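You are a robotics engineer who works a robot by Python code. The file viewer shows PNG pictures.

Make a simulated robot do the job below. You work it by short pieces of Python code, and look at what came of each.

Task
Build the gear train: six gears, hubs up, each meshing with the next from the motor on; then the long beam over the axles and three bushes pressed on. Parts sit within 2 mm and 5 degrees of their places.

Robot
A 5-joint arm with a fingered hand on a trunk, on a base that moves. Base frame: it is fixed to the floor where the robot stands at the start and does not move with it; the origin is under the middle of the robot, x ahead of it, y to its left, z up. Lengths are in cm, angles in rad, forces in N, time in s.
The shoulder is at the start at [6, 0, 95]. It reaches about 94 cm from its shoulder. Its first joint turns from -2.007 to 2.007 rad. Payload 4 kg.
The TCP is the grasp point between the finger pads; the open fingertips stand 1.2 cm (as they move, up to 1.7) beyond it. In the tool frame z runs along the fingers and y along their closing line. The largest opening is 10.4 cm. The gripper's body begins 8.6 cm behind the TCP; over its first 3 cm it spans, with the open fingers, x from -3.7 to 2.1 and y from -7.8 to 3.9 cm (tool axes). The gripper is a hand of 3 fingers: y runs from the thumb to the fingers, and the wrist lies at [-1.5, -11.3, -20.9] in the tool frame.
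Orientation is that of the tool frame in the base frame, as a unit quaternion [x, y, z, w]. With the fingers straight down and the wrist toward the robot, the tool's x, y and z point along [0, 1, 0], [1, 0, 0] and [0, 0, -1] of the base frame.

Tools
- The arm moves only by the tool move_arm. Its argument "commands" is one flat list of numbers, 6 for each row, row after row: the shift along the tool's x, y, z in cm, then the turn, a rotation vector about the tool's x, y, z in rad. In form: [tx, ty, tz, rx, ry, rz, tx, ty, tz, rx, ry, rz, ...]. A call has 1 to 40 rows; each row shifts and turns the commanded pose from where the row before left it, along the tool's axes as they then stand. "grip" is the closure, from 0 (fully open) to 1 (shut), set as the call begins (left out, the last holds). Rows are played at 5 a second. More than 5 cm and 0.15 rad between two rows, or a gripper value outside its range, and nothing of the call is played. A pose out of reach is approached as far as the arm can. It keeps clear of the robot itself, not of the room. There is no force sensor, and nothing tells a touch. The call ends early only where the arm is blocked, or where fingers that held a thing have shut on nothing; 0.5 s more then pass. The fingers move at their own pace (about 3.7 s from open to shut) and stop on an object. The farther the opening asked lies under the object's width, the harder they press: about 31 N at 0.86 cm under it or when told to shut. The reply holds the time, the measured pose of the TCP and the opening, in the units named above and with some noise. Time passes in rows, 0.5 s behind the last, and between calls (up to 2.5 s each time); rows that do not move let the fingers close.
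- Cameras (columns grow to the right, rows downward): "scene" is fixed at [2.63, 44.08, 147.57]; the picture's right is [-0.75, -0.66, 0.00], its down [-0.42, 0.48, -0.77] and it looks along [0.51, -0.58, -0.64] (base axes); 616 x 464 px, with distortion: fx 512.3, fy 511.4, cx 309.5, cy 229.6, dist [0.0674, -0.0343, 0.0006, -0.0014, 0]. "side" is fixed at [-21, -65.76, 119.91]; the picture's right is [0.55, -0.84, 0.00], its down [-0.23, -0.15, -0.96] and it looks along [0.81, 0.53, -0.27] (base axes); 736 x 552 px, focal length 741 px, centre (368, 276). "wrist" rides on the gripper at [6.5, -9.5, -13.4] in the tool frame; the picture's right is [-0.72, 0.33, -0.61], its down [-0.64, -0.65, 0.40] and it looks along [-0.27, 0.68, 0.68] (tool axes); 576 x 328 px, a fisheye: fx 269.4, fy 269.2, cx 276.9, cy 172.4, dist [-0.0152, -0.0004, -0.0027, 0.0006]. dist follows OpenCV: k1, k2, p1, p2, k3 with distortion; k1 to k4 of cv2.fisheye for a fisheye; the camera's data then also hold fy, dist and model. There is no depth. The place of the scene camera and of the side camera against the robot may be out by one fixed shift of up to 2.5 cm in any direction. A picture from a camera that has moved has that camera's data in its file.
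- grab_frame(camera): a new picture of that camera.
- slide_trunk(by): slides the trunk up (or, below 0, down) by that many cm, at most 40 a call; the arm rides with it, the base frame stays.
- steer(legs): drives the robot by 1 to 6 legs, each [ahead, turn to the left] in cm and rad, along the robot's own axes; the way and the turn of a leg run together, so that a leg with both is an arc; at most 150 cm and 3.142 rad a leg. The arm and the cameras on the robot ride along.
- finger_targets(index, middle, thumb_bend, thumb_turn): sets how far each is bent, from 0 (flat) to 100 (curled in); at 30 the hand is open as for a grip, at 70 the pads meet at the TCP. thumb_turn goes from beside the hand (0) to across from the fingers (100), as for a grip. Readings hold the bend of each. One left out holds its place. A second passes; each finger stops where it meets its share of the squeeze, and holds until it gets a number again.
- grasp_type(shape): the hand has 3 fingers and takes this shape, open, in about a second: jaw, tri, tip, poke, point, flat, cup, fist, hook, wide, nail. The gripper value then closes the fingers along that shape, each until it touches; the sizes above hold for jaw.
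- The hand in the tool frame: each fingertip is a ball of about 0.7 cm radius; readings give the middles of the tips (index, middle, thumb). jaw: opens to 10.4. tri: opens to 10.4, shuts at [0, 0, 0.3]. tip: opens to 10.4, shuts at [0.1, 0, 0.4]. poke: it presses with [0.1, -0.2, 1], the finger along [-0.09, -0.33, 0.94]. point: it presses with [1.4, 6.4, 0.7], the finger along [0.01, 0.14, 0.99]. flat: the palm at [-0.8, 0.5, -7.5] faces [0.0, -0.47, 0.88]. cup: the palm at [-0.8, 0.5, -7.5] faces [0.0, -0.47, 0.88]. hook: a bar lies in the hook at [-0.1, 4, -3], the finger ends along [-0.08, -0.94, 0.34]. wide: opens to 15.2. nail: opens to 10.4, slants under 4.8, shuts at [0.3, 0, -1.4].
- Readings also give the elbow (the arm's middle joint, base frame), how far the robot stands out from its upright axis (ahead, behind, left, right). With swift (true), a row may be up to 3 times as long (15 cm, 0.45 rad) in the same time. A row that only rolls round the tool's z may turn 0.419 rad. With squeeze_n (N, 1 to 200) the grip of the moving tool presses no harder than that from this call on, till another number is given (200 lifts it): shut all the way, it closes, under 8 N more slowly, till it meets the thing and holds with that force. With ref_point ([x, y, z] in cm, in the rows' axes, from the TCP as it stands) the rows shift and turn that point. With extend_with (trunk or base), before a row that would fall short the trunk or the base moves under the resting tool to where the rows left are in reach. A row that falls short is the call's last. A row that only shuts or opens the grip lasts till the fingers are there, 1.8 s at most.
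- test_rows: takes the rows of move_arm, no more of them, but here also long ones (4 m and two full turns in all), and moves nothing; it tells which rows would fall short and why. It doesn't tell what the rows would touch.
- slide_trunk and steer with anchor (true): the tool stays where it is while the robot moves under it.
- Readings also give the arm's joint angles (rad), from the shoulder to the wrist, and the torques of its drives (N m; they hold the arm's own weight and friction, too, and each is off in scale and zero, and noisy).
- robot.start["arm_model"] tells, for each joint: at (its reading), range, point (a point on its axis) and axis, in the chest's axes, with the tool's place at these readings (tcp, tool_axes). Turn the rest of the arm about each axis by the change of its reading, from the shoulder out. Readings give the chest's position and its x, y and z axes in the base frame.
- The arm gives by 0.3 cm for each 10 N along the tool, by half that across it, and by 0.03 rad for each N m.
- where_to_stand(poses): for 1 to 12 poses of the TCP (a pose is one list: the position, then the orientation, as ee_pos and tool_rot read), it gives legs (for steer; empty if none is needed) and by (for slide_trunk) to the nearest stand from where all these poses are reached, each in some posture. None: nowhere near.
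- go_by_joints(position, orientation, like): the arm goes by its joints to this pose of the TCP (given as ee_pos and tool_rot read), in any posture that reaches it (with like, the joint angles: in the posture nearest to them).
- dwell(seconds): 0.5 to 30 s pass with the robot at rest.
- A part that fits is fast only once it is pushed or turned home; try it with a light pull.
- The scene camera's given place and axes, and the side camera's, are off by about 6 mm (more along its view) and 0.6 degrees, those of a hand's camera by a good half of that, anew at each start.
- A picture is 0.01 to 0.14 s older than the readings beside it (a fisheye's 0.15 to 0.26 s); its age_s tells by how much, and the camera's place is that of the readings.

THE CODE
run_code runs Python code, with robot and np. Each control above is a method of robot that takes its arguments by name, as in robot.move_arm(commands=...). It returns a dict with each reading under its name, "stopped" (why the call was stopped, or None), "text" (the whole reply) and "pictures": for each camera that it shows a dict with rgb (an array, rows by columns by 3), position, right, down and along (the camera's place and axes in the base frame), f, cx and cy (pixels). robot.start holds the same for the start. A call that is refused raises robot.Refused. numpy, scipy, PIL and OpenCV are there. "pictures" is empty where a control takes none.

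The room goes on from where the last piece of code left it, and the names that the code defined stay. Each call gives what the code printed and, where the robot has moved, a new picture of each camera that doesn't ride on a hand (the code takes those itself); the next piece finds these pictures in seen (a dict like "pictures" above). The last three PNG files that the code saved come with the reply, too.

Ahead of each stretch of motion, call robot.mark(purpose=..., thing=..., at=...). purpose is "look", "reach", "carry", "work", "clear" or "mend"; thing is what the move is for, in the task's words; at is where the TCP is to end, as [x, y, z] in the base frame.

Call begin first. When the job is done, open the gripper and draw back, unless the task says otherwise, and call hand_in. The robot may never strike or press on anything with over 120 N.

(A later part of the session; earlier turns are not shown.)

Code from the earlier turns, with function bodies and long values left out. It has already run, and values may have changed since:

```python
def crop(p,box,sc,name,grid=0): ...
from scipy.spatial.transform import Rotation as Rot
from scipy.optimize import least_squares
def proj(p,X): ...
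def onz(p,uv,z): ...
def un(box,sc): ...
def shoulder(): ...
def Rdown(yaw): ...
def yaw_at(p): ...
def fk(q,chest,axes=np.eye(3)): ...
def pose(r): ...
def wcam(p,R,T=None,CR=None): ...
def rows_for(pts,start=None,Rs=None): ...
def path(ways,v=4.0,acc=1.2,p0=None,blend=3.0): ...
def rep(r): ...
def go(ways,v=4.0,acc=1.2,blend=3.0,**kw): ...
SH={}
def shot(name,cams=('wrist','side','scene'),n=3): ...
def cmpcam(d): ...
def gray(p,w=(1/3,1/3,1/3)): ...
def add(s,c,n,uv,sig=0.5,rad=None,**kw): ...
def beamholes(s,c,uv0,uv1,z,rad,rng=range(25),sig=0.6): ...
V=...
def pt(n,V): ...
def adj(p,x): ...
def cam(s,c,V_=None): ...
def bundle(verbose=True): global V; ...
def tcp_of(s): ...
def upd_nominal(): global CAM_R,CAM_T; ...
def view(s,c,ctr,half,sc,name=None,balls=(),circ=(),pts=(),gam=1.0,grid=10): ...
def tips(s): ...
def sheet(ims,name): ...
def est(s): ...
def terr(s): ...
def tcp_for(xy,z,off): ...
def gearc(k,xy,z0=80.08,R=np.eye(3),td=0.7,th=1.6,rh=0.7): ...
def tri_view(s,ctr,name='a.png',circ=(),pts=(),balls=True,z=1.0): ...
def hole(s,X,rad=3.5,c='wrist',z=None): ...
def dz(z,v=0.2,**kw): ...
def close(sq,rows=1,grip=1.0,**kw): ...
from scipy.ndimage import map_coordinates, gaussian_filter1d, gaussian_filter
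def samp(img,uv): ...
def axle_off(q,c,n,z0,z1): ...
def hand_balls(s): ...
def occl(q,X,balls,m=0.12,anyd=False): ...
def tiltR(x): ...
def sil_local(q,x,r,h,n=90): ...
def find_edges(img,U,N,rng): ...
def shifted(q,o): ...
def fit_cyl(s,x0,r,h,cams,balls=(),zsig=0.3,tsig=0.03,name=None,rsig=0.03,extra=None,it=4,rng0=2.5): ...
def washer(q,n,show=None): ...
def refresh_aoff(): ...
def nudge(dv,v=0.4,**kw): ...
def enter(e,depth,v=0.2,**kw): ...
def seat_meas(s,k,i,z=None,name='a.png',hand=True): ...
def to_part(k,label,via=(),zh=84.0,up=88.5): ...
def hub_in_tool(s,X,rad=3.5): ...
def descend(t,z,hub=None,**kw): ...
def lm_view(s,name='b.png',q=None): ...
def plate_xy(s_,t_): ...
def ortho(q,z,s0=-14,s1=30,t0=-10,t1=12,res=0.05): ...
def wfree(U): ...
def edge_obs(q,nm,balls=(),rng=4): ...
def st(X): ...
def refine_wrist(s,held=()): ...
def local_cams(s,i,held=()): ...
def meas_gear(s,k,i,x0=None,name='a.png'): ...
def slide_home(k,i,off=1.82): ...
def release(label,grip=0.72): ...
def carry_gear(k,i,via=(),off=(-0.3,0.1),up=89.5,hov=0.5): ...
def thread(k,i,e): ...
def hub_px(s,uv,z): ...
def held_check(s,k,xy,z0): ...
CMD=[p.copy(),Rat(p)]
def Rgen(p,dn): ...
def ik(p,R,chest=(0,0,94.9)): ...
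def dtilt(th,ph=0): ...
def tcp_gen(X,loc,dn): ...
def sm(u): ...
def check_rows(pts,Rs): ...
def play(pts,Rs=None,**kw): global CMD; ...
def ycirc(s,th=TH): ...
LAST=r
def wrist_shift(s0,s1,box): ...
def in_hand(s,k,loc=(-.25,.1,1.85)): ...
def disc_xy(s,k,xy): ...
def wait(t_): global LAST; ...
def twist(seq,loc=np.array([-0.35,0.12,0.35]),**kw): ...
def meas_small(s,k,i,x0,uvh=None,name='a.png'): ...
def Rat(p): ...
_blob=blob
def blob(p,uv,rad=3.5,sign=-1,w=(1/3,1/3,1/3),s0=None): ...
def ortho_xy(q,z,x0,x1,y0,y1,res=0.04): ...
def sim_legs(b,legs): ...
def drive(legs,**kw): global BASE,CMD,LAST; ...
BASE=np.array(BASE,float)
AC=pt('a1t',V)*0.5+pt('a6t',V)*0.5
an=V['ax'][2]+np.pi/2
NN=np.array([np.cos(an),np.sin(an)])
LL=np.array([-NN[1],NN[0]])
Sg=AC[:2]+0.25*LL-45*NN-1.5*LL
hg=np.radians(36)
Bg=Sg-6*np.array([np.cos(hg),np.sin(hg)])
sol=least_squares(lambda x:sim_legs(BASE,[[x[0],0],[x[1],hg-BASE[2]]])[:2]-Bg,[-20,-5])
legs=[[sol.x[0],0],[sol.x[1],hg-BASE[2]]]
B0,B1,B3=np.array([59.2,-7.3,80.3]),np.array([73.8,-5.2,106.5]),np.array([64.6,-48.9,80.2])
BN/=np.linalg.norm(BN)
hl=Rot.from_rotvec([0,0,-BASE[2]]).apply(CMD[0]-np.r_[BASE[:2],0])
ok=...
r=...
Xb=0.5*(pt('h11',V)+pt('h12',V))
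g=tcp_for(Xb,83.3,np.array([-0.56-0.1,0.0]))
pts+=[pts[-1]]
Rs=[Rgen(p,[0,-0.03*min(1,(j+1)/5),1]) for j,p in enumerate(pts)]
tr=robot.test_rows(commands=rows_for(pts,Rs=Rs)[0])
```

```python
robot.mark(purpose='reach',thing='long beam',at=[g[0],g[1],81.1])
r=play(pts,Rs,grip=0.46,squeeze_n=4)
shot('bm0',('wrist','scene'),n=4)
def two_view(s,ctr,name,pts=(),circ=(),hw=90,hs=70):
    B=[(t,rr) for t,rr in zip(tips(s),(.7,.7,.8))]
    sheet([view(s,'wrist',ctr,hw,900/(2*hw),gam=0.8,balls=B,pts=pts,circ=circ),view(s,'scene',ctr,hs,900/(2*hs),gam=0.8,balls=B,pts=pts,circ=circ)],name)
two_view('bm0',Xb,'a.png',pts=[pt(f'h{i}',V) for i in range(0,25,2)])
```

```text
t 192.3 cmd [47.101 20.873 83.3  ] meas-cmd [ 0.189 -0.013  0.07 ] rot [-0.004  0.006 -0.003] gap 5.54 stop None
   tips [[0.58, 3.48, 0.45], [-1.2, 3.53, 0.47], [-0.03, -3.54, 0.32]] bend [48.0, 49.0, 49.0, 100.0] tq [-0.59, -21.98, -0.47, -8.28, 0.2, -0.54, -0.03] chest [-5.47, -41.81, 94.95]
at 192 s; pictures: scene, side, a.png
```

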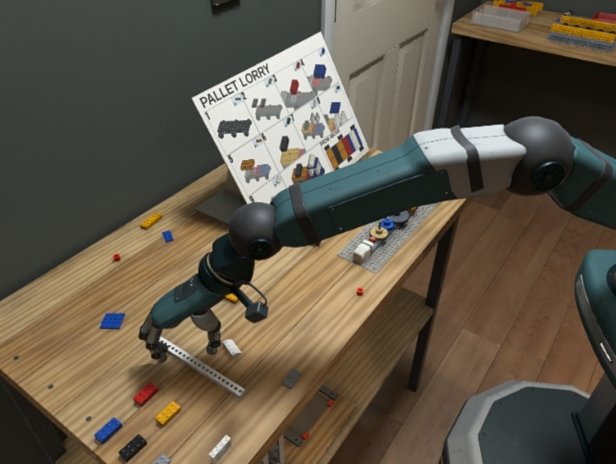

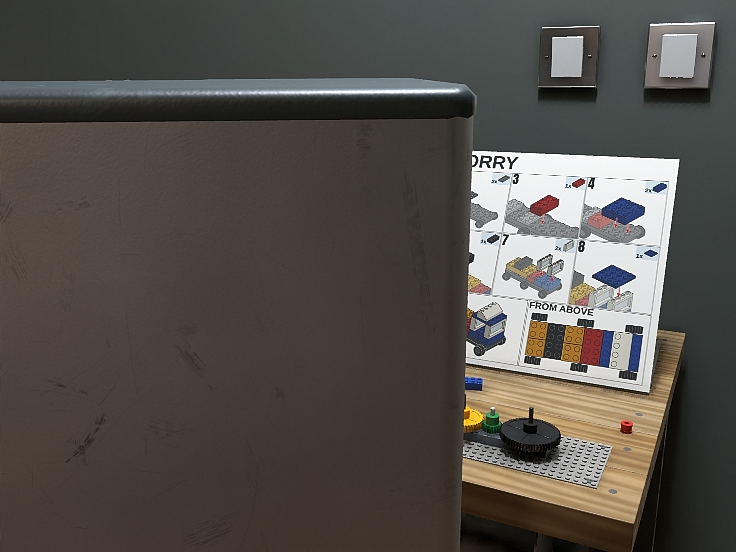

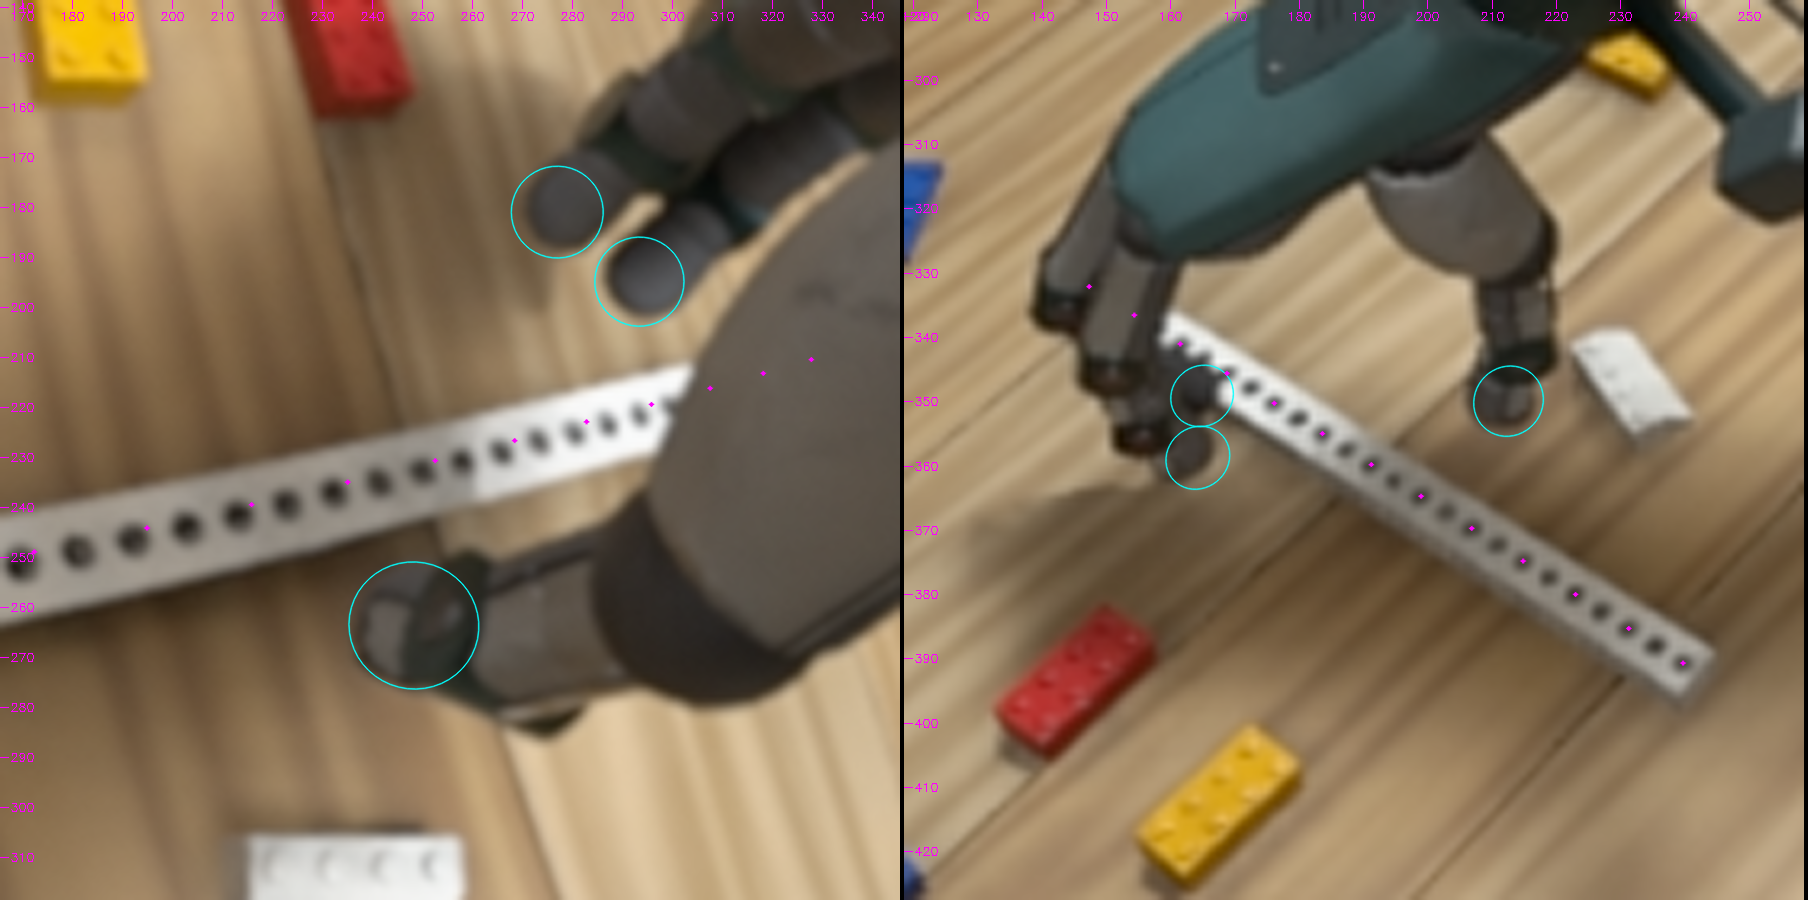

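```python
def bR(x): return Rot.from_euler('ZYX',[x[3],-x[4],x[5] if len(x)>5 else 0]).as_matrix()
def bpts(x,L): return x[:3]+np.atleast_2d(L)@bR(x).T
HL=np.c_[(np.arange(25)-12)*0.8,np.zeros(25),np.zeros(25)]
def hole_obs(q,x,idx,balls=(),rad=None):
    X=bpts(x,HL); U=proj(q,X); out=[]; H,W=q['rgb'].shape[:2]; oc=occl(q,X,balls,0.3) if len(balls) else np.zeros(25,bool)
    for i in idx:
        if oc[i] or not(6<U[i,0]<W-7 and 6<U[i,1]<H-7): continue
        sp=np.linalg.norm(U[i]-U[i-1 if i else 1]); b=_blob(q,U[i],rad or 0.45*sp,-1,(1/3,1/3,1/3),None)
        if np.linalg.norm(b-U[i])<0.55*sp: out.append((i,b))
    return out
def fit_beam(cams,x0,idx=range(25),balls=(),sig=(2,2,2,1,1),it=3,w=None):
    x0=np.array(x0,float); x=x0.copy(); w=w or {}
    for k in range(it):
        O={c:hole_obs(q,x,idx[c] if isinstance(idx,dict) else idx,balls) for c,q in cams.items()}
        def f(x):
            return np.concatenate([w.get(c,1)*(proj(cams[c],bpts(x,HL[[i for i,_ in o]]))-np.array([b for _,b in o])).ravel()/0.2 for c,o in O.items() if o]+[(x-x0)/np.array(sig)*1.0])
        n=len(x0)
        def fr(x):
            e=f(x); e[:-n]=np.sign(e[:-n])*np.sqrt(4*np.log1p((e[:-n]/2)**2)); return e
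        s=least_squares(fr,x,x_scale=[.05,.05,.05,.005,.005]); x=s.x
    print({c:[i for i,_ in o] for c,o in O.items()},'rms px',round(0.2*np.sqrt(np.mean(f(x)[:-n]**2)),3),'sd',np.sqrt(np.diag(np.linalg.pinv(s.jac.T@s.jac))))
    return x
def beam_in_tool(s,x):
    p,R=tcp_of(s); c=R.T@(x[:3]-p); d=R.T@bR(x)[:,0]; print('beam top centre in tool',c,'dir',d,'alpha deg',round(np.degrees(np.arctan2(-d[1],d[0])),2)); return c,d
xb0=np.r_[pt('h12',V),V['beam'][2],0]
xs=fit_beam(dict(scene=cam('bm0','scene')),xb0,range(7,25),sig=(2,2,.001,1,.0001)); print('scene',xs)
q=cam('bm0','wrist'); d=onz(q,np.array([265.7,229.0]),80.816)-xb0[:3]
xw=fit_beam(dict(wrist=q),xb0+np.r_[d,0,0],range(8,25),sig=(2,2,.001,1,.0001)); print('wrist flat',xw); cb,db=beam_in_tool('bm0',xw)
xw2=fit_beam(dict(wrist=q),xw,range(8,25)); print('wrist free',xw2); beam_in_tool('bm0',xw2); print(tcp_of('bm0')[0]-CMD[0])
nb=np.array([-db[1],db[0]]); 
for t_,rr in zip(np.array(LAST['fingertips']),(.7,.7,.8)): print('clear',abs(nb@(t_[:2]-cb[:2]))-0.6-rr)
```

```text
{'scene': [7, 8, 9, 10, 11, 12, 13, 14, 15, 16, 17, 18, 19, 20, 21, 22, 23, 24]} rms px 0.09 sd [0.009 0.009 0.001 0.002 0.   ]
scene [47.203 20.409 80.816 -3.007  0.   ]
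{'wrist': [8, 9, 10, 11, 12, 13, 14, 15, 16, 17, 18, 19, 20, 21, 22, 23, 24]} rms px 0.495 sd [0.007 0.006 0.001 0.001 0.   ]
wrist flat [48.547 20.444 80.816 -3.01   0.   ]
beam top centre in tool [-1.176  0.732  2.386] dir [ 0.672 -0.741 -0.017] alpha deg 47.81
{'wrist': [8, 9, 10, 11, 12, 13, 14, 15, 16, 17, 18, 19, 20, 21, 22, 23, 24]} rms px 0.131 sd [0.027 0.009 0.036 0.001 0.005]
wrist free [48.682 20.494 80.575 -3.008 -0.001]
beam top centre in tool [-1.247  0.852  2.629] dir [ 0.67  -0.742 -0.015] alpha deg 47.89
[ 0.041 -0.274 -0.114]
clear 1.8466541679892743
clear 0.5615822625117046
clear 0.619229258831371
at 192 s; pictures: none, as the robot has not moved
```

```python
d=onz(q,np.array([249.7,233.0]),80.816)-xb0[:3]
xw=fit_beam(dict(wrist=q),xb0+np.r_[d,0,0],range(6,25),sig=(2,2,.001,1,.0001)); print('wrist flat',xw); cb,db=beam_in_tool('bm0',xw)
xw2=fit_beam(dict(wrist=q),xw,range(6,25)); print('wrist free',xw2); cb2,_=beam_in_tool('bm0',xw2)
mid=cb-0.4*db; print('mid',mid)
if np.hypot(mid[0]+0.56,mid[1])<0.5:
    r=descend(mid,81.42,hub=np.array([-0.56,0.0]))
    shot('bm1',('wrist','scene'),n=4)
    xw=fit_beam(dict(wrist=cam('bm1','wrist')),xw,range(10,25)); print(xw); beam_in_tool('bm1',xw)
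    two_view('bm1',Xb,'a.png',pts=[pt(f'h{i}',V) for i in range(0,25,2)])
```

```text
{'wrist': [6, 7, 8, 9, 10, 11, 12, 13, 14, 15, 16, 17, 18, 19, 20, 21, 22, 23, 24]} rms px 0.561 sd [0.006 0.005 0.001 0.001 0.   ]
wrist flat [46.974 20.234 80.816 -3.009  0.   ]
beam top centre in tool [-0.112 -0.444  2.36 ] dir [ 0.671 -0.741 -0.017] alpha deg 47.86
{'wrist': [6, 7, 8, 9, 10, 11, 12, 13, 14, 15, 16, 17, 18, 19, 20, 21, 22, 23, 24]} rms px 0.135 sd [0.016 0.007 0.026 0.001 0.004]
wrist free [47.092 20.281 80.58  -3.007 -0.001]
beam top centre in tool [-0.172 -0.338  2.599] dir [ 0.67  -0.742 -0.016] alpha deg 47.94
mid [-0.38  -0.148  2.367]
t 193.6 cmd [46.868 20.875 81.42 ] meas-cmd [ 0.202 -0.105  0.11 ] rot [-0.002  0.005 -0.006] gap 5.54 stop None
   tips [[0.58, 3.48, 0.45], [-1.2, 3.53, 0.47], [-0.03, -3.54, 0.32]] bend [48.0, 49.0, 49.0, 100.0] tq [-1.03, -22.35, -0.49, -8.32, 0.22, -0.65, 0.02] chest [-5.47, -41.81, 94.95]
{'wrist': [10, 11, 12, 13, 14, 15, 16, 17, 18, 19, 20, 21, 22, 23, 24]} rms px 0.114 sd [0.02  0.008 0.024 0.001 0.005]
[47.188 20.358 80.567 -3.005  0.001]
beam top centre in tool [-0.398 -0.092  0.81 ] dir [ 0.668 -0.744 -0.017] alpha deg 48.06
at 194 s; pictures: scene, side, a.png
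```

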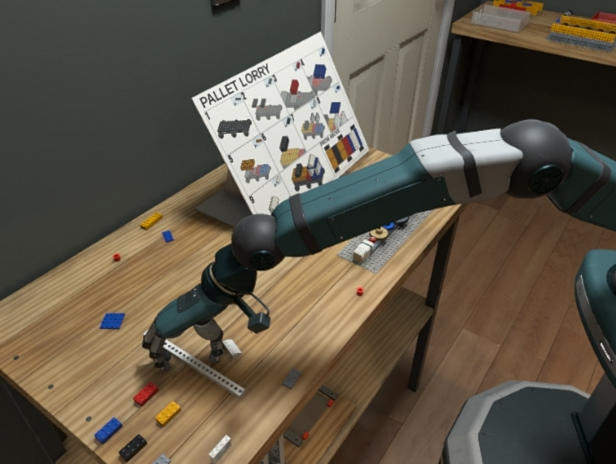

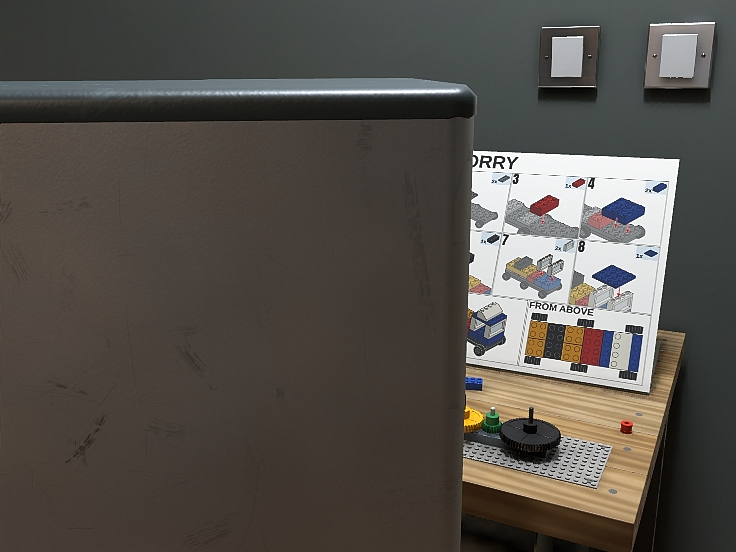

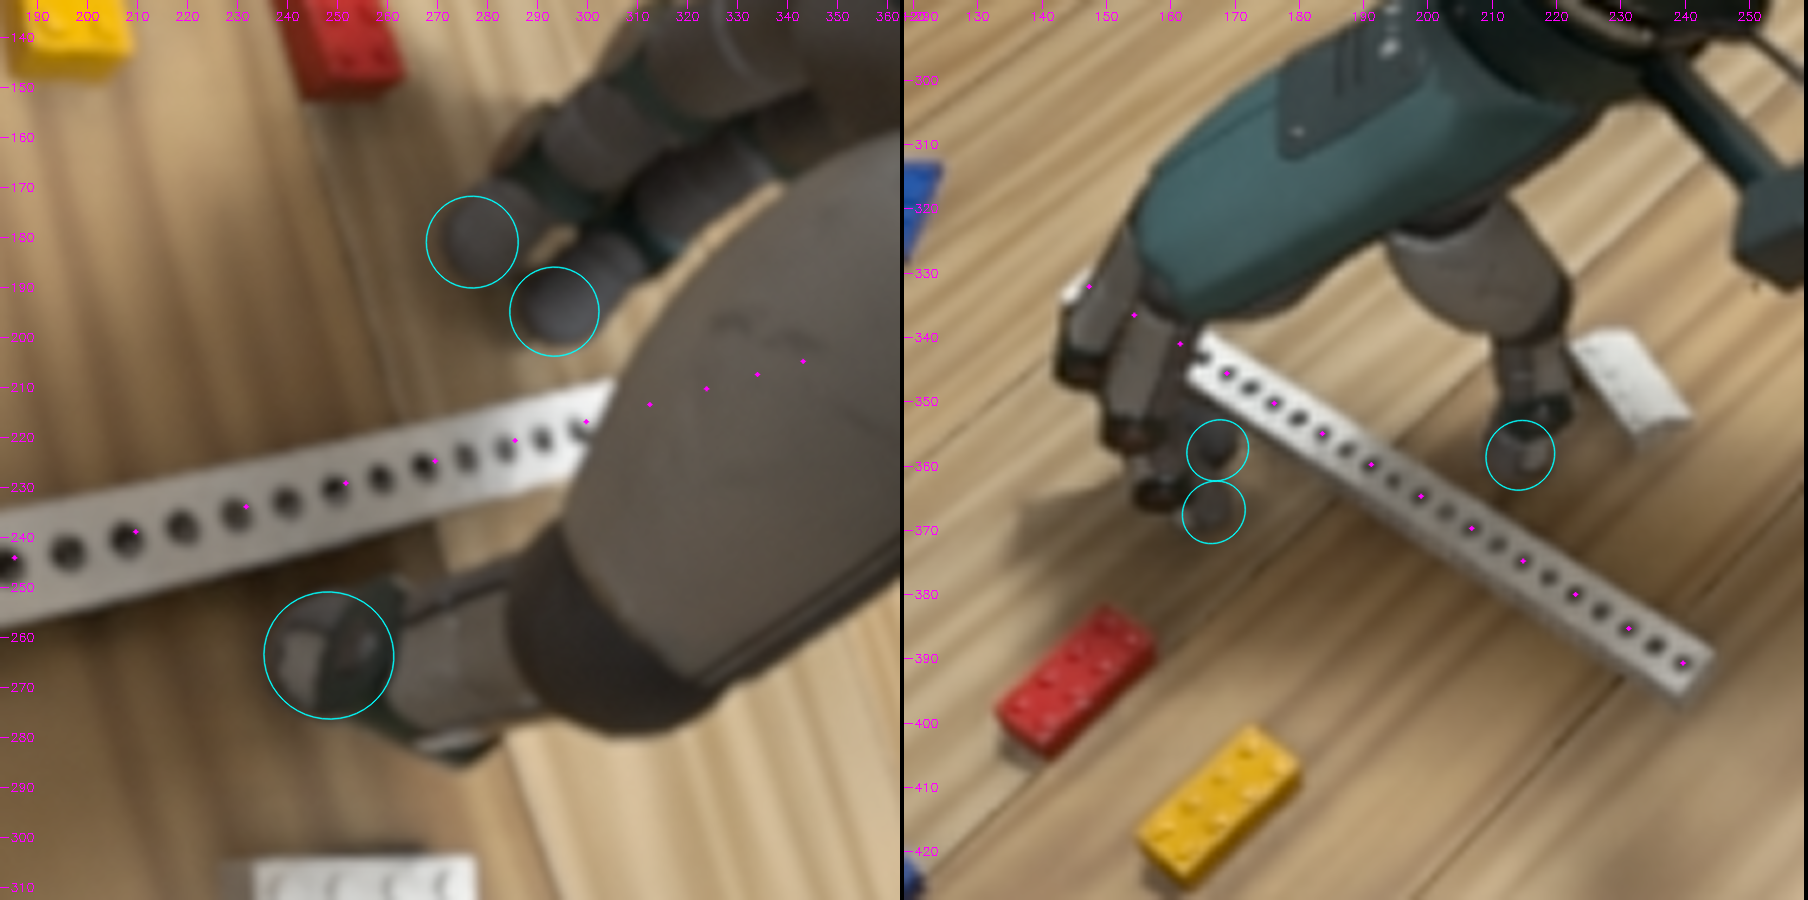

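```python
p=CMD[0].copy()
pts=[np.r_[p[:2],z] for z in [81.34,81.29]+list(np.linspace(81.28,81.2,10))]
r=play(pts,grip=1.0,squeeze_n=4)
shot('bm2',('wrist','scene'),n=4)
two_view('bm2',Xb,'a.png',hw=110,hs=70)
```

```text
t 198.2 cmd [46.868 20.875 81.2  ] meas-cmd [ 0.132 -0.105  0.16 ] rot [-0.002  0.005 -0.006] gap 1.17 stop None
   tips [[0.54, 0.66, 0.49], [-1.16, 1.21, 0.27], [0.04, -1.47, 0.24]] bend [70.0, 67.0, 64.0, 100.0] tq [-0.99, -21.48, -0.6, -7.98, 0.2, -0.45, 0.02] chest [-5.47, -41.82, 94.95]
at 198 s; pictures: scene, side, a.png
```

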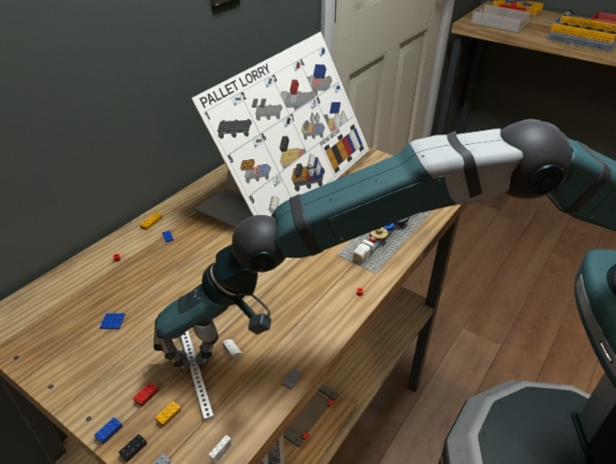

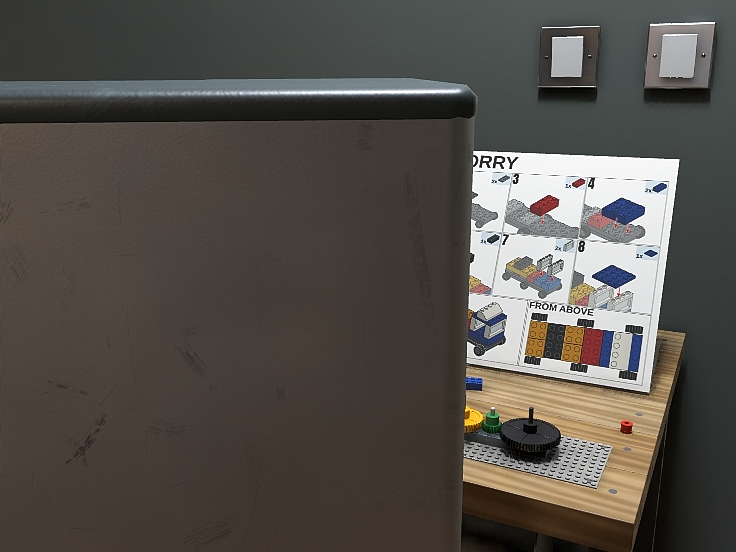

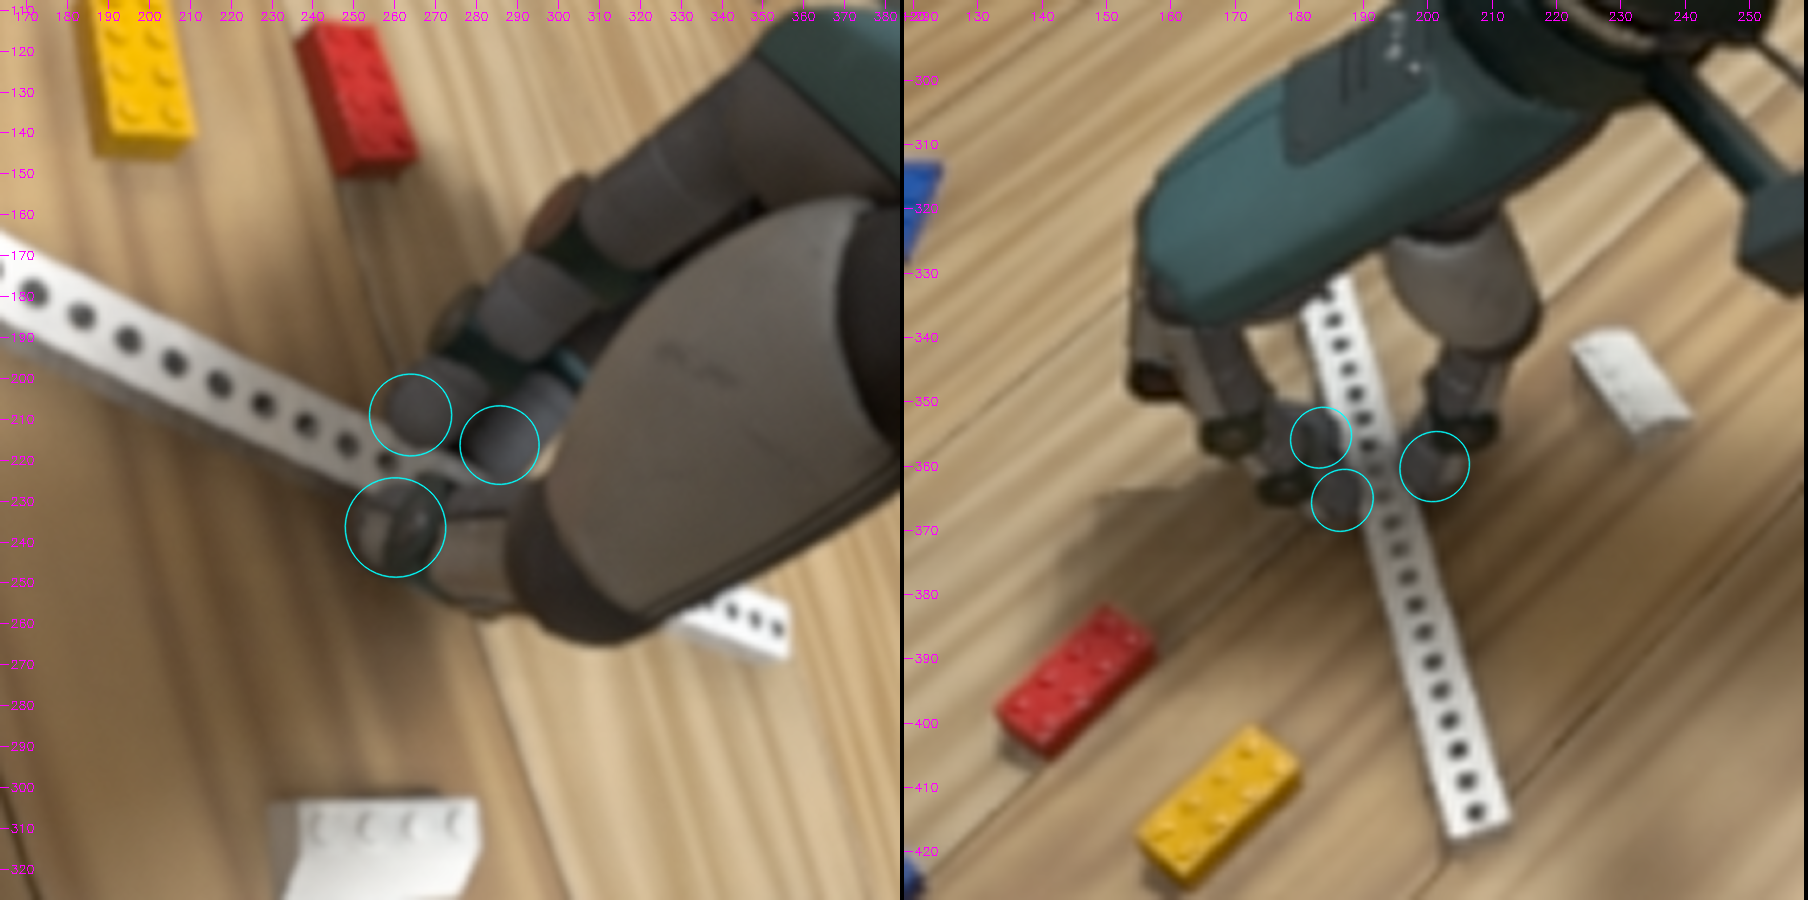

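```python
qs=cam('bm2','scene'); e24=onz(qs,np.array([207.5,414.0]),80.816); e14=onz(qs,np.array([194.7,368.7]),80.816); dd=(e24-e14); print(np.linalg.norm(dd)); dd/=np.linalg.norm(dd)
x0=np.r_[e24-9.6*dd,np.arctan2(dd[1],dd[0]),0]
xs=fit_beam(dict(scene=qs),x0,range(6,25),sig=(2,2,.001,1,.0001)); print('scene',xs,np.degrees(xs[3])); beam_in_tool('bm2',xs)
WI=[0,1,2]+list(range(14,25))
xw=fit_beam(dict(wrist=cam('bm2','wrist')),xs-[0,0,.22,0,0],WI); print(xw); beam_in_tool('bm2',xw)
xj=fit_beam(dict(wrist=cam('bm2','wrist'),scene=qs),xw,dict(wrist=WI,scene=range(6,25))); print(xj); beam_in_tool('bm2',xj)
print(tcp_of('bm2')[0]-CMD[0])
view('bm2','wrist',(245,205),(135,70),6.5,'a.png',pts=bpts(xw,HL));
```

```text
8.020653860225337
{'scene': [6, 7, 8, 9, 10, 11, 12, 13, 14, 15, 16, 17, 18, 19, 20, 21, 22, 23, 24]} rms px 0.142 sd [0.009 0.008 0.001 0.002 0.   ]
scene [46.99  20.402 80.816  2.699  0.   ] 154.66060966648922
beam top centre in tool [-0.229 -0.099  0.497] dir [ 0.966 -0.257 -0.003] alpha deg 14.88
{'wrist': [0, 1, 2, 14, 15, 16, 17, 18, 19, 20, 21, 22, 23, 24]} rms px 0.131 sd [0.011 0.009 0.019 0.001 0.002]
[46.982 20.317 80.758  2.695 -0.005]
beam top centre in tool [-0.278 -0.171  0.553] dir [ 0.967 -0.253  0.002] alpha deg 14.67
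{'wrist': [0, 1, 2, 14, 15, 16, 17, 18, 19, 20, 21, 22, 23, 24], 'scene': [6, 7, 8, 9, 10, 11, 12, 13, 14, 15, 16, 17, 18, 19, 20, 21, 22, 23, 24]} rms px 0.243 sd [0.007 0.005 0.01  0.001 0.001]
[47.015 20.343 80.723  2.696 -0.006]
beam top centre in tool [-0.287 -0.131  0.59 ] dir [ 0.967 -0.254  0.003] alpha deg 14.7
[ 0.004 -0.261  0.116]
at 198 s; pictures: a.png
```

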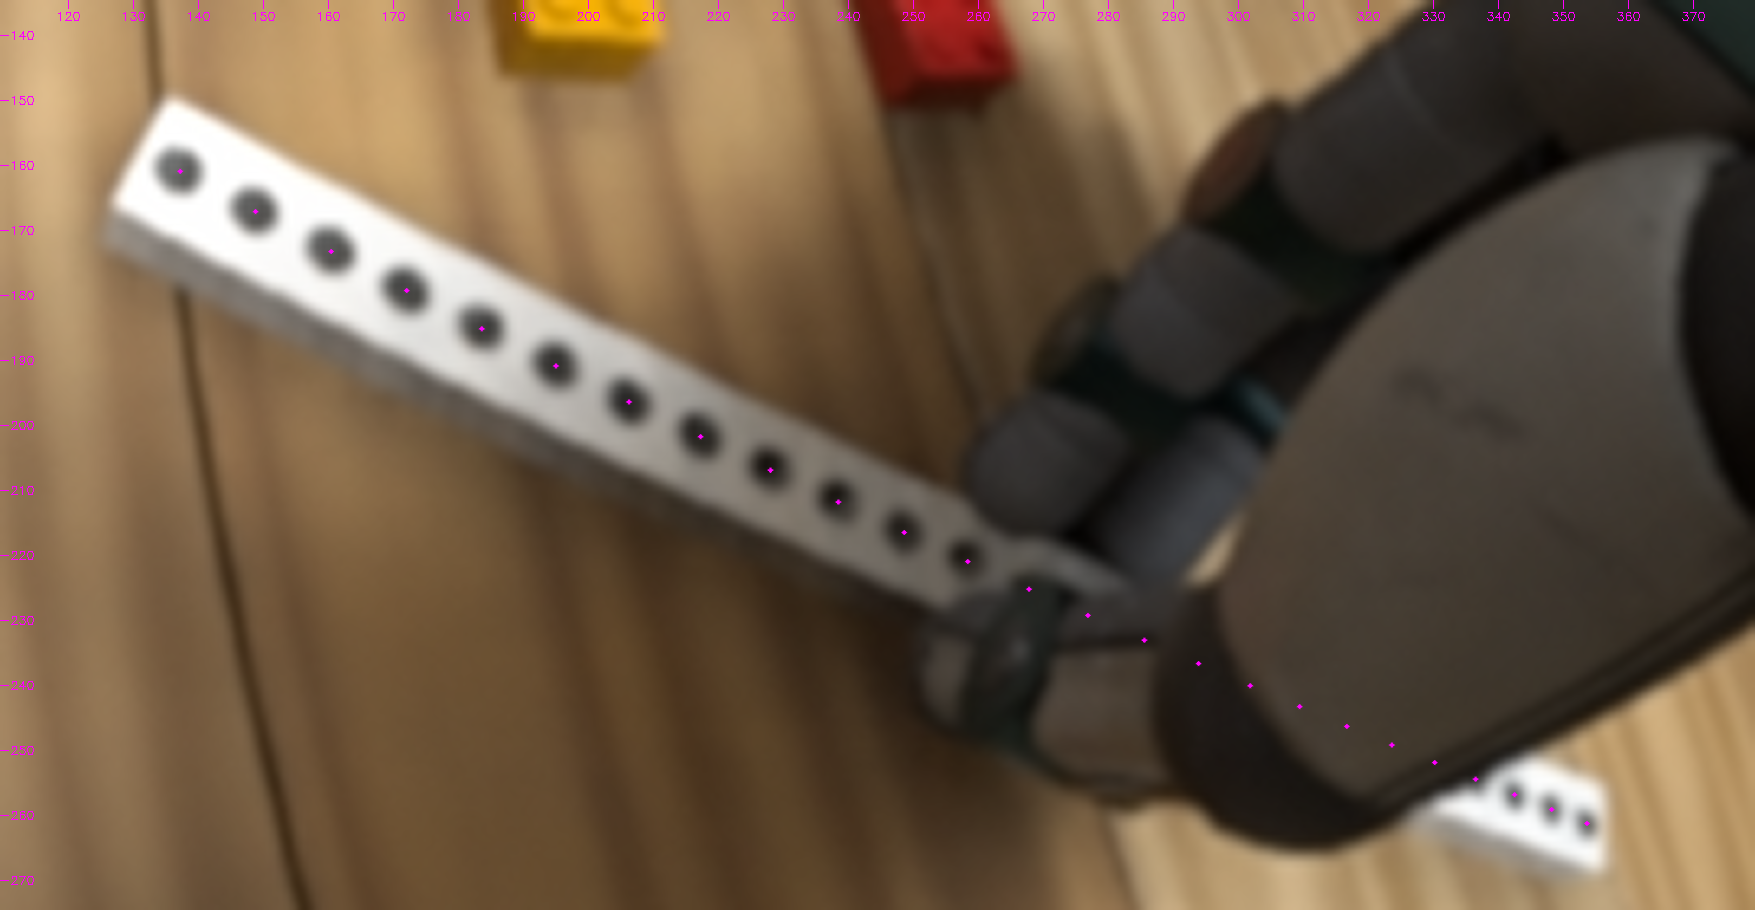

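```python
def fingers(**kw):
    global LAST
    LAST=robot.finger_targets(**kw); rep(LAST); return LAST
def track(s,x,cam_='wrist',idx=None,yaws=np.radians(np.arange(-24,25,1.0))):
    # coarse search over yaw and shift (dark holes, light gaps), then the fit
    q=cam(s,cam_); idx=idx or WI; g=q['rgb'].mean(-1,keepdims=True); best=None; R=bR(x)
    for dy in yaws:
        for a in np.arange(-.3,.31,.1):
            for b in np.arange(-.6,.61,.1):
                y=x+np.r_[R@[a,b,0],dy,0]; L=HL[idx]
                v=[samp(g,proj(q,bpts(y,L+o))[None]).ravel() for o in([0,0,0],[0,.4,0],[0,-.4,0])]
                sc=np.mean(np.minimum(v[1],v[2])/(v[0]+20))
                if best is None or sc>best[0]: best=(sc,y)
    return fit_beam({cam_:q},best[1],idx)
r=fingers(index=67,middle=67.5,thumb_bend=74)
shot('bm3',('wrist','scene'),n=3)
xw=track('bm3',xw); print(xw); beam_in_tool('bm3',xw)
two_view('bm3',Xb,'a.png',hw=110,hs=70,pts=bpts(xw,HL[::2]))
```

```text
t 199.1 cmd [46.868 20.875 81.2  ] meas-cmd [ 0.132 -0.095  0.18 ] rot [-0.002  0.005 -0.006] gap 1.16 stop None
   tips [[0.6, 0.96, 0.4], [-1.05, 1.27, 0.46], [-0.07, -1.67, 0.27]] bend [68.0, 67.0, 64.0, 100.0] tq [-0.89, -21.51, -0.61, -7.49, 0.2, -0.45, 0.03] chest [-5.48, -41.82, 94.95]
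Traceback (most recent call last):
  File "code94", line 18, in <module>
    xw=track('bm3',xw); print(xw); beam_in_tool('bm3',xw)
  File "code94", line 12, in track
    v=[samp(g,proj(q,bpts(y,L+o))[None]).ravel() for o in([0,0,0],[0,.4,0],[0,-.4,0])]
       ~~~~^^^^^^^^^^^^^^^^^^^^^^^^^^^^^
  File "code21", line 5, in samp
    def samp(img,uv): return np.stack([map_coordinates(img[...,k],[uv[...,1],uv[...,0]],order=3,mode='nearest') for k in range(3)],-1)
                                                       ~~~^^^^^^^
IndexError: index 1 is out of bounds for axis 2 with size 1
at 199 s; pictures: scene, side
```

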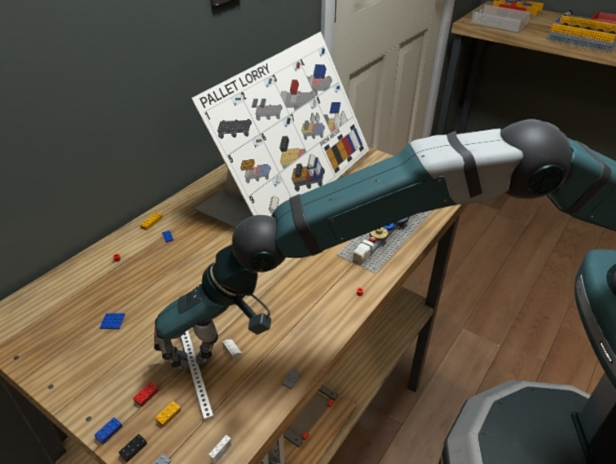

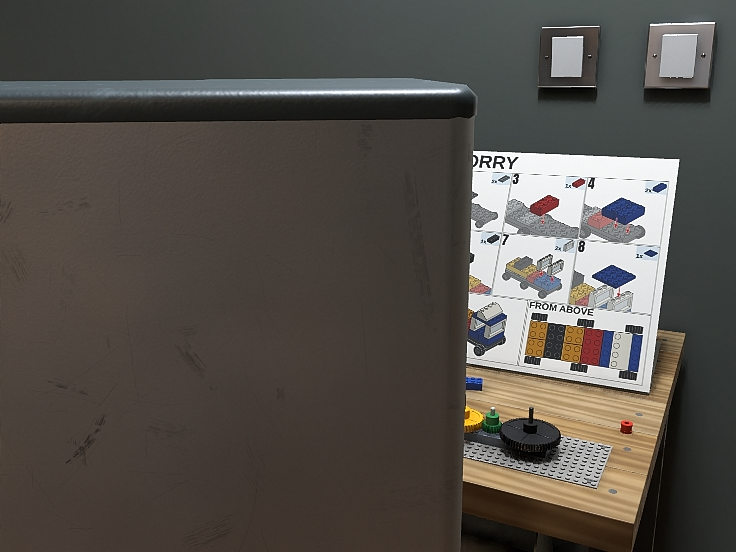

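```python
def track(s,x,cam_='wrist',idx=None,yaws=np.radians(np.arange(-20,21,1.0)),slopes=(0,)):
    q=cam(s,cam_); idx=idx or WI; g=q['rgb'].mean(-1); best=None; R=bR(x); L=HL[idx]; L3=np.vstack([L,L+[0,.42,0],L-[0,.42,0]])
    for dy in yaws:
      for sl in slopes:
        for a in np.arange(-.3,.31,.15):
            for b in np.arange(-.6,.61,.15):
                y=x+np.r_[R@[a,b,0],dy,sl]; U=proj(q,bpts(y,L3))
                v=map_coordinates(g,[U[:,1],U[:,0]],order=1,mode='nearest').reshape(3,-1)
                sc=np.mean(np.minimum(v[1],v[2])/(v[0]+20))
                if best is None or sc>best[0]: best=(sc,y)
    return fit_beam({cam_:q},best[1],idx)
xw=track('bm3',xw); print(xw); beam_in_tool('bm3',xw)
two_view('bm3',Xb,'a.png',hw=50,hs=30,pts=bpts(xw,HL[::2]))
print(LAST['text'])
```

```text
{'wrist': [0, 1, 2, 14, 15, 16, 17, 18, 19, 20, 21, 22, 23, 24]} rms px 0.138 sd [0.011 0.009 0.019 0.001 0.002]
[47.002 20.332 80.743  2.694 -0.005]
beam top centre in tool [-0.29  -0.162  0.583] dir [ 0.968 -0.251  0.002] alpha deg 14.57
t: 199.1
ee_pos: [47.0, 20.78, 81.38]
tool_rot: [0.344, 0.939, 0.012, 0.003]
finger_gap: 1.16
shape: fingers
bend: [68.0, 67.0, 64.0, 100.0]
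fingertips: [[0.6, 0.96, 0.4], [-1.05, 1.27, 0.46], [-0.07, -1.67, 0.27]]
joint angles: [-0.237, 0.939, 0.0, 1.019, 0.0, 0.511, 0.003]
joint torques: [-0.89, -21.51, -0.61, -7.49, 0.2, -0.45, 0.03]
elbow: [18.57, -15.51, 111.84]
trunk travel left (down, up): [-46.3, 52.7]
robot x, y, heading: [-5.31, -41.48, 0.635]
stands out: [84.6, 28.6, 32.6, 32.6]
chest position: [-5.48, -41.82, 94.95]
chest axes: [[0.8048, 0.5936, 0.0001], [-0.5936, 0.8048, -0.0001], [-0.0001, 0.0001, 1.0]]
at 199 s; pictures: a.png
```

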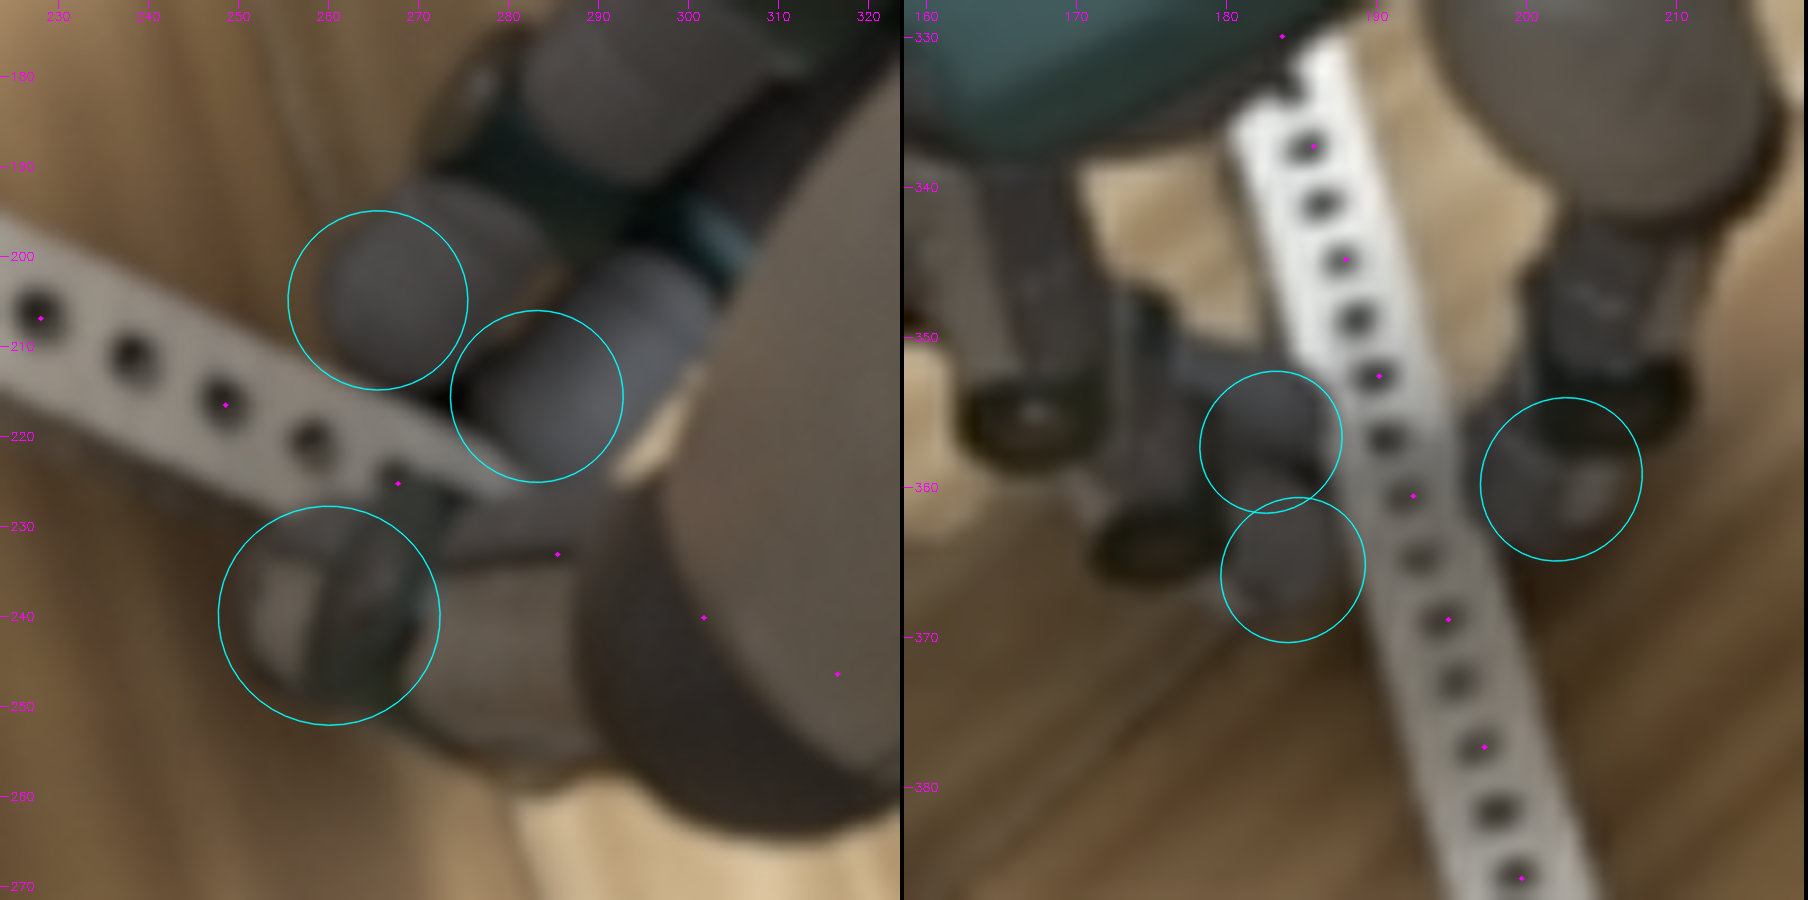

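```python
r=fingers(middle=68,thumb_bend=74)
shot('bm4',('wrist','scene'),n=3)
xw=track('bm4',xw); print(xw); beam_in_tool('bm4',xw)
two_view('bm4',Xb,'a.png',hw=50,hs=30,pts=bpts(xw,HL[::2]))
```

```text
t 200.0 cmd [46.868 20.875 81.2  ] meas-cmd [ 0.022 -0.085  0.29 ] rot [-0.002  0.005 -0.006] gap 1.09 stop None
   tips [[0.6, 0.96, 0.4], [-1.07, 1.09, 0.46], [-0.17, -1.47, 0.23]] bend [68.0, 66.0, 66.0, 100.0] tq [-0.94, -20.78, -0.6, -7.33, 0.16, -0.42, 0.04] chest [-5.48, -41.82, 94.95]
{'wrist': [0, 1, 2, 14, 15, 16, 17, 18, 19, 20, 21, 22, 23, 24]} rms px 0.156 sd [0.011 0.009 0.02  0.001 0.002]
[47.    20.331 80.749  2.687 -0.004]
beam top centre in tool [-0.291 -0.152  0.618] dir [ 0.97  -0.245  0.001] alpha deg 14.18
at 200 s; pictures: scene, side, a.png
```

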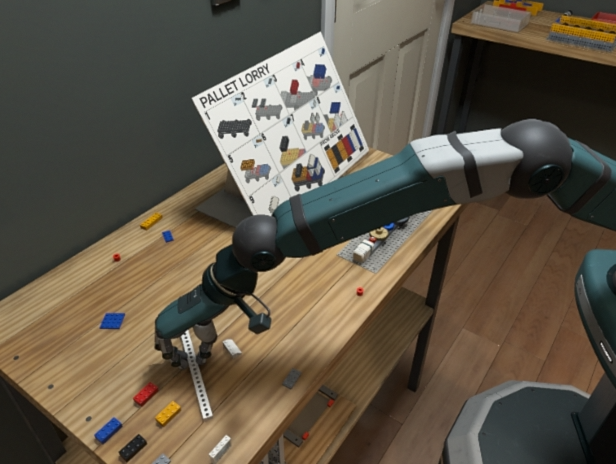

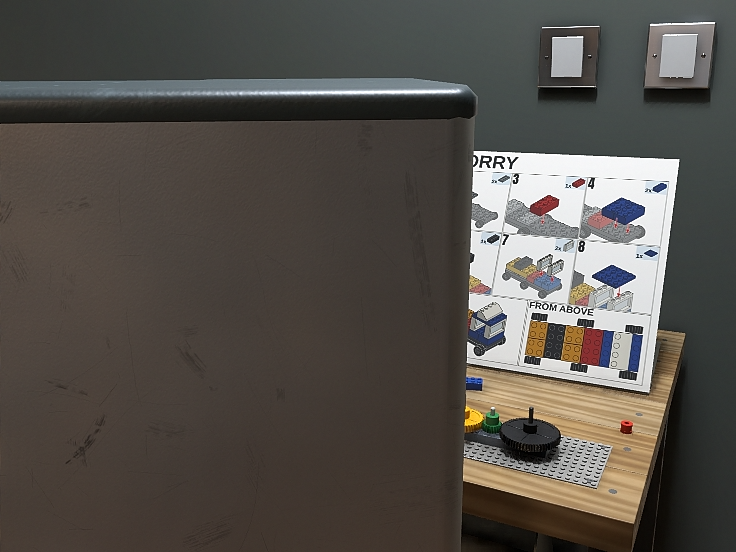

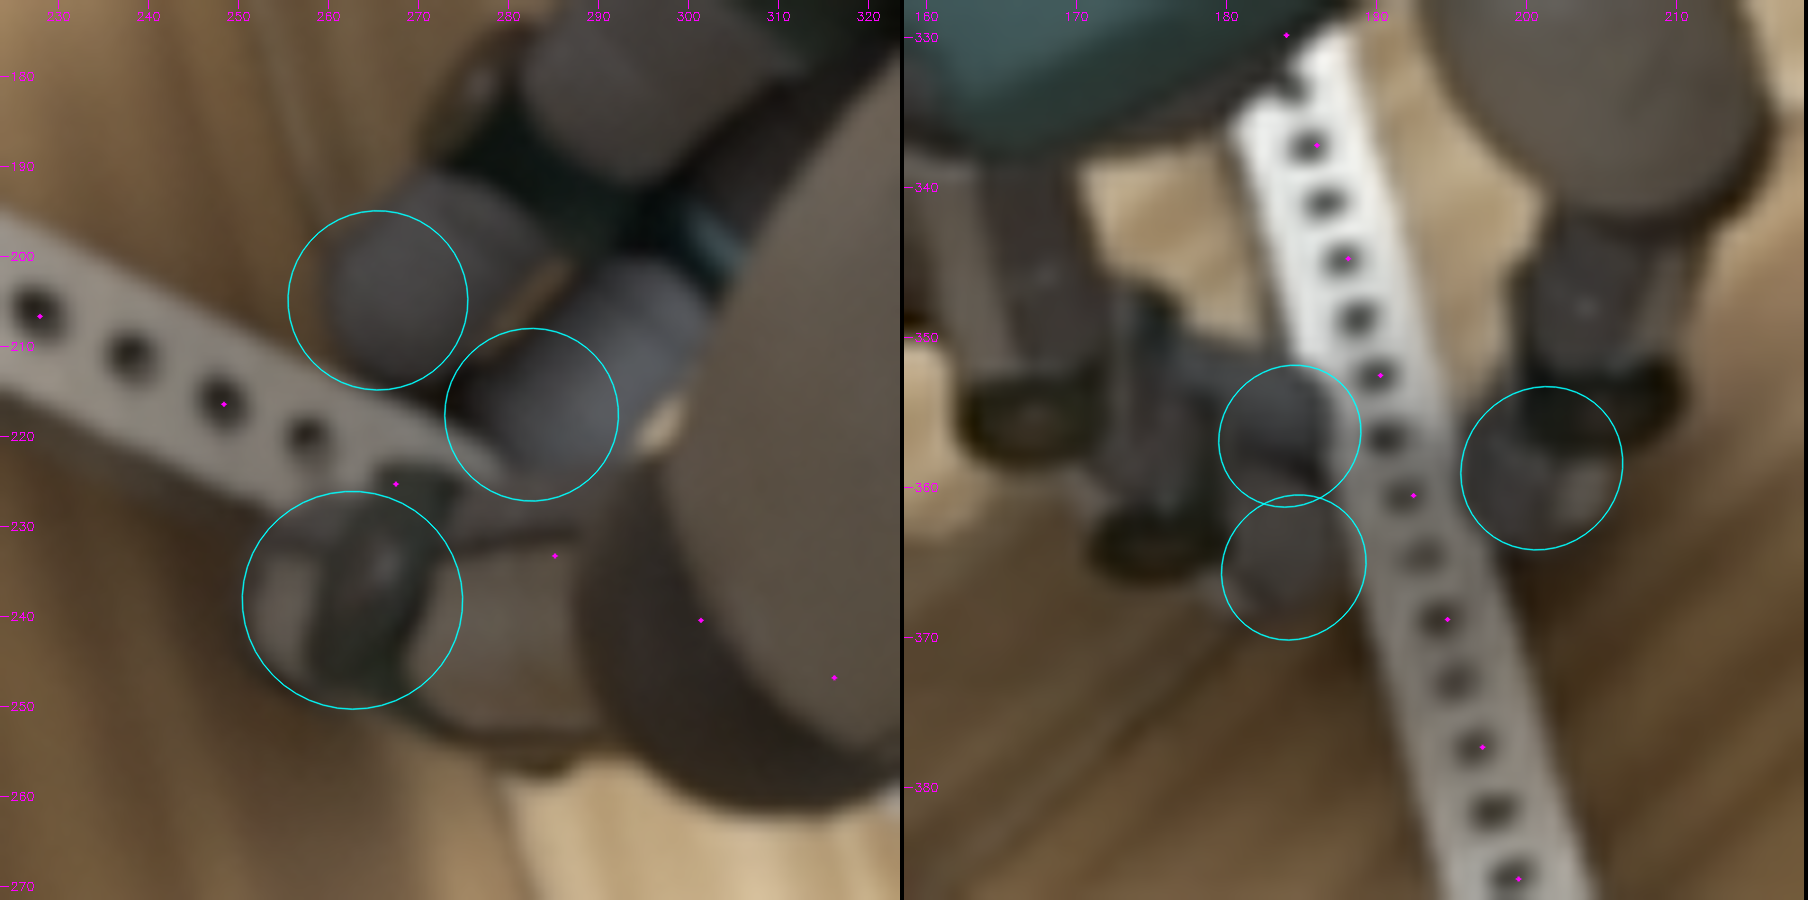

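```python
r=nudge([0,0,-0.3],v=0.1)
shot('bm5',('wrist','scene'),n=3)
xw=track('bm5',xw); print(xw); beam_in_tool('bm5',xw)
two_view('bm5',Xb,'a.png',hw=50,hs=30,pts=bpts(xw,HL[::2]))
```

```text
t 201.1 cmd [46.868 20.875 80.9  ] meas-cmd [ 0.162 -0.075  0.44 ] rot [-0.004  0.008 -0.004] gap 1.09 stop None
   tips [[0.6, 0.96, 0.4], [-1.07, 1.09, 0.46], [-0.17, -1.47, 0.23]] bend [68.0, 67.0, 66.0, 100.0] tq [-0.93, -18.93, -0.54, -5.95, 0.18, -0.06, 0.02] chest [-5.5, -41.84, 94.95]
{'wrist': [0, 1, 2, 14, 15, 16, 17, 18, 19, 20, 21, 22, 23, 24]} rms px 0.17 sd [0.011 0.009 0.019 0.001 0.002]
[47.151 20.391 80.776  2.656 -0.006]
beam top centre in tool [-0.279 -0.136  0.492] dir [ 0.977 -0.214  0.002] alpha deg 12.33
at 201 s; pictures: scene, side, a.png
```

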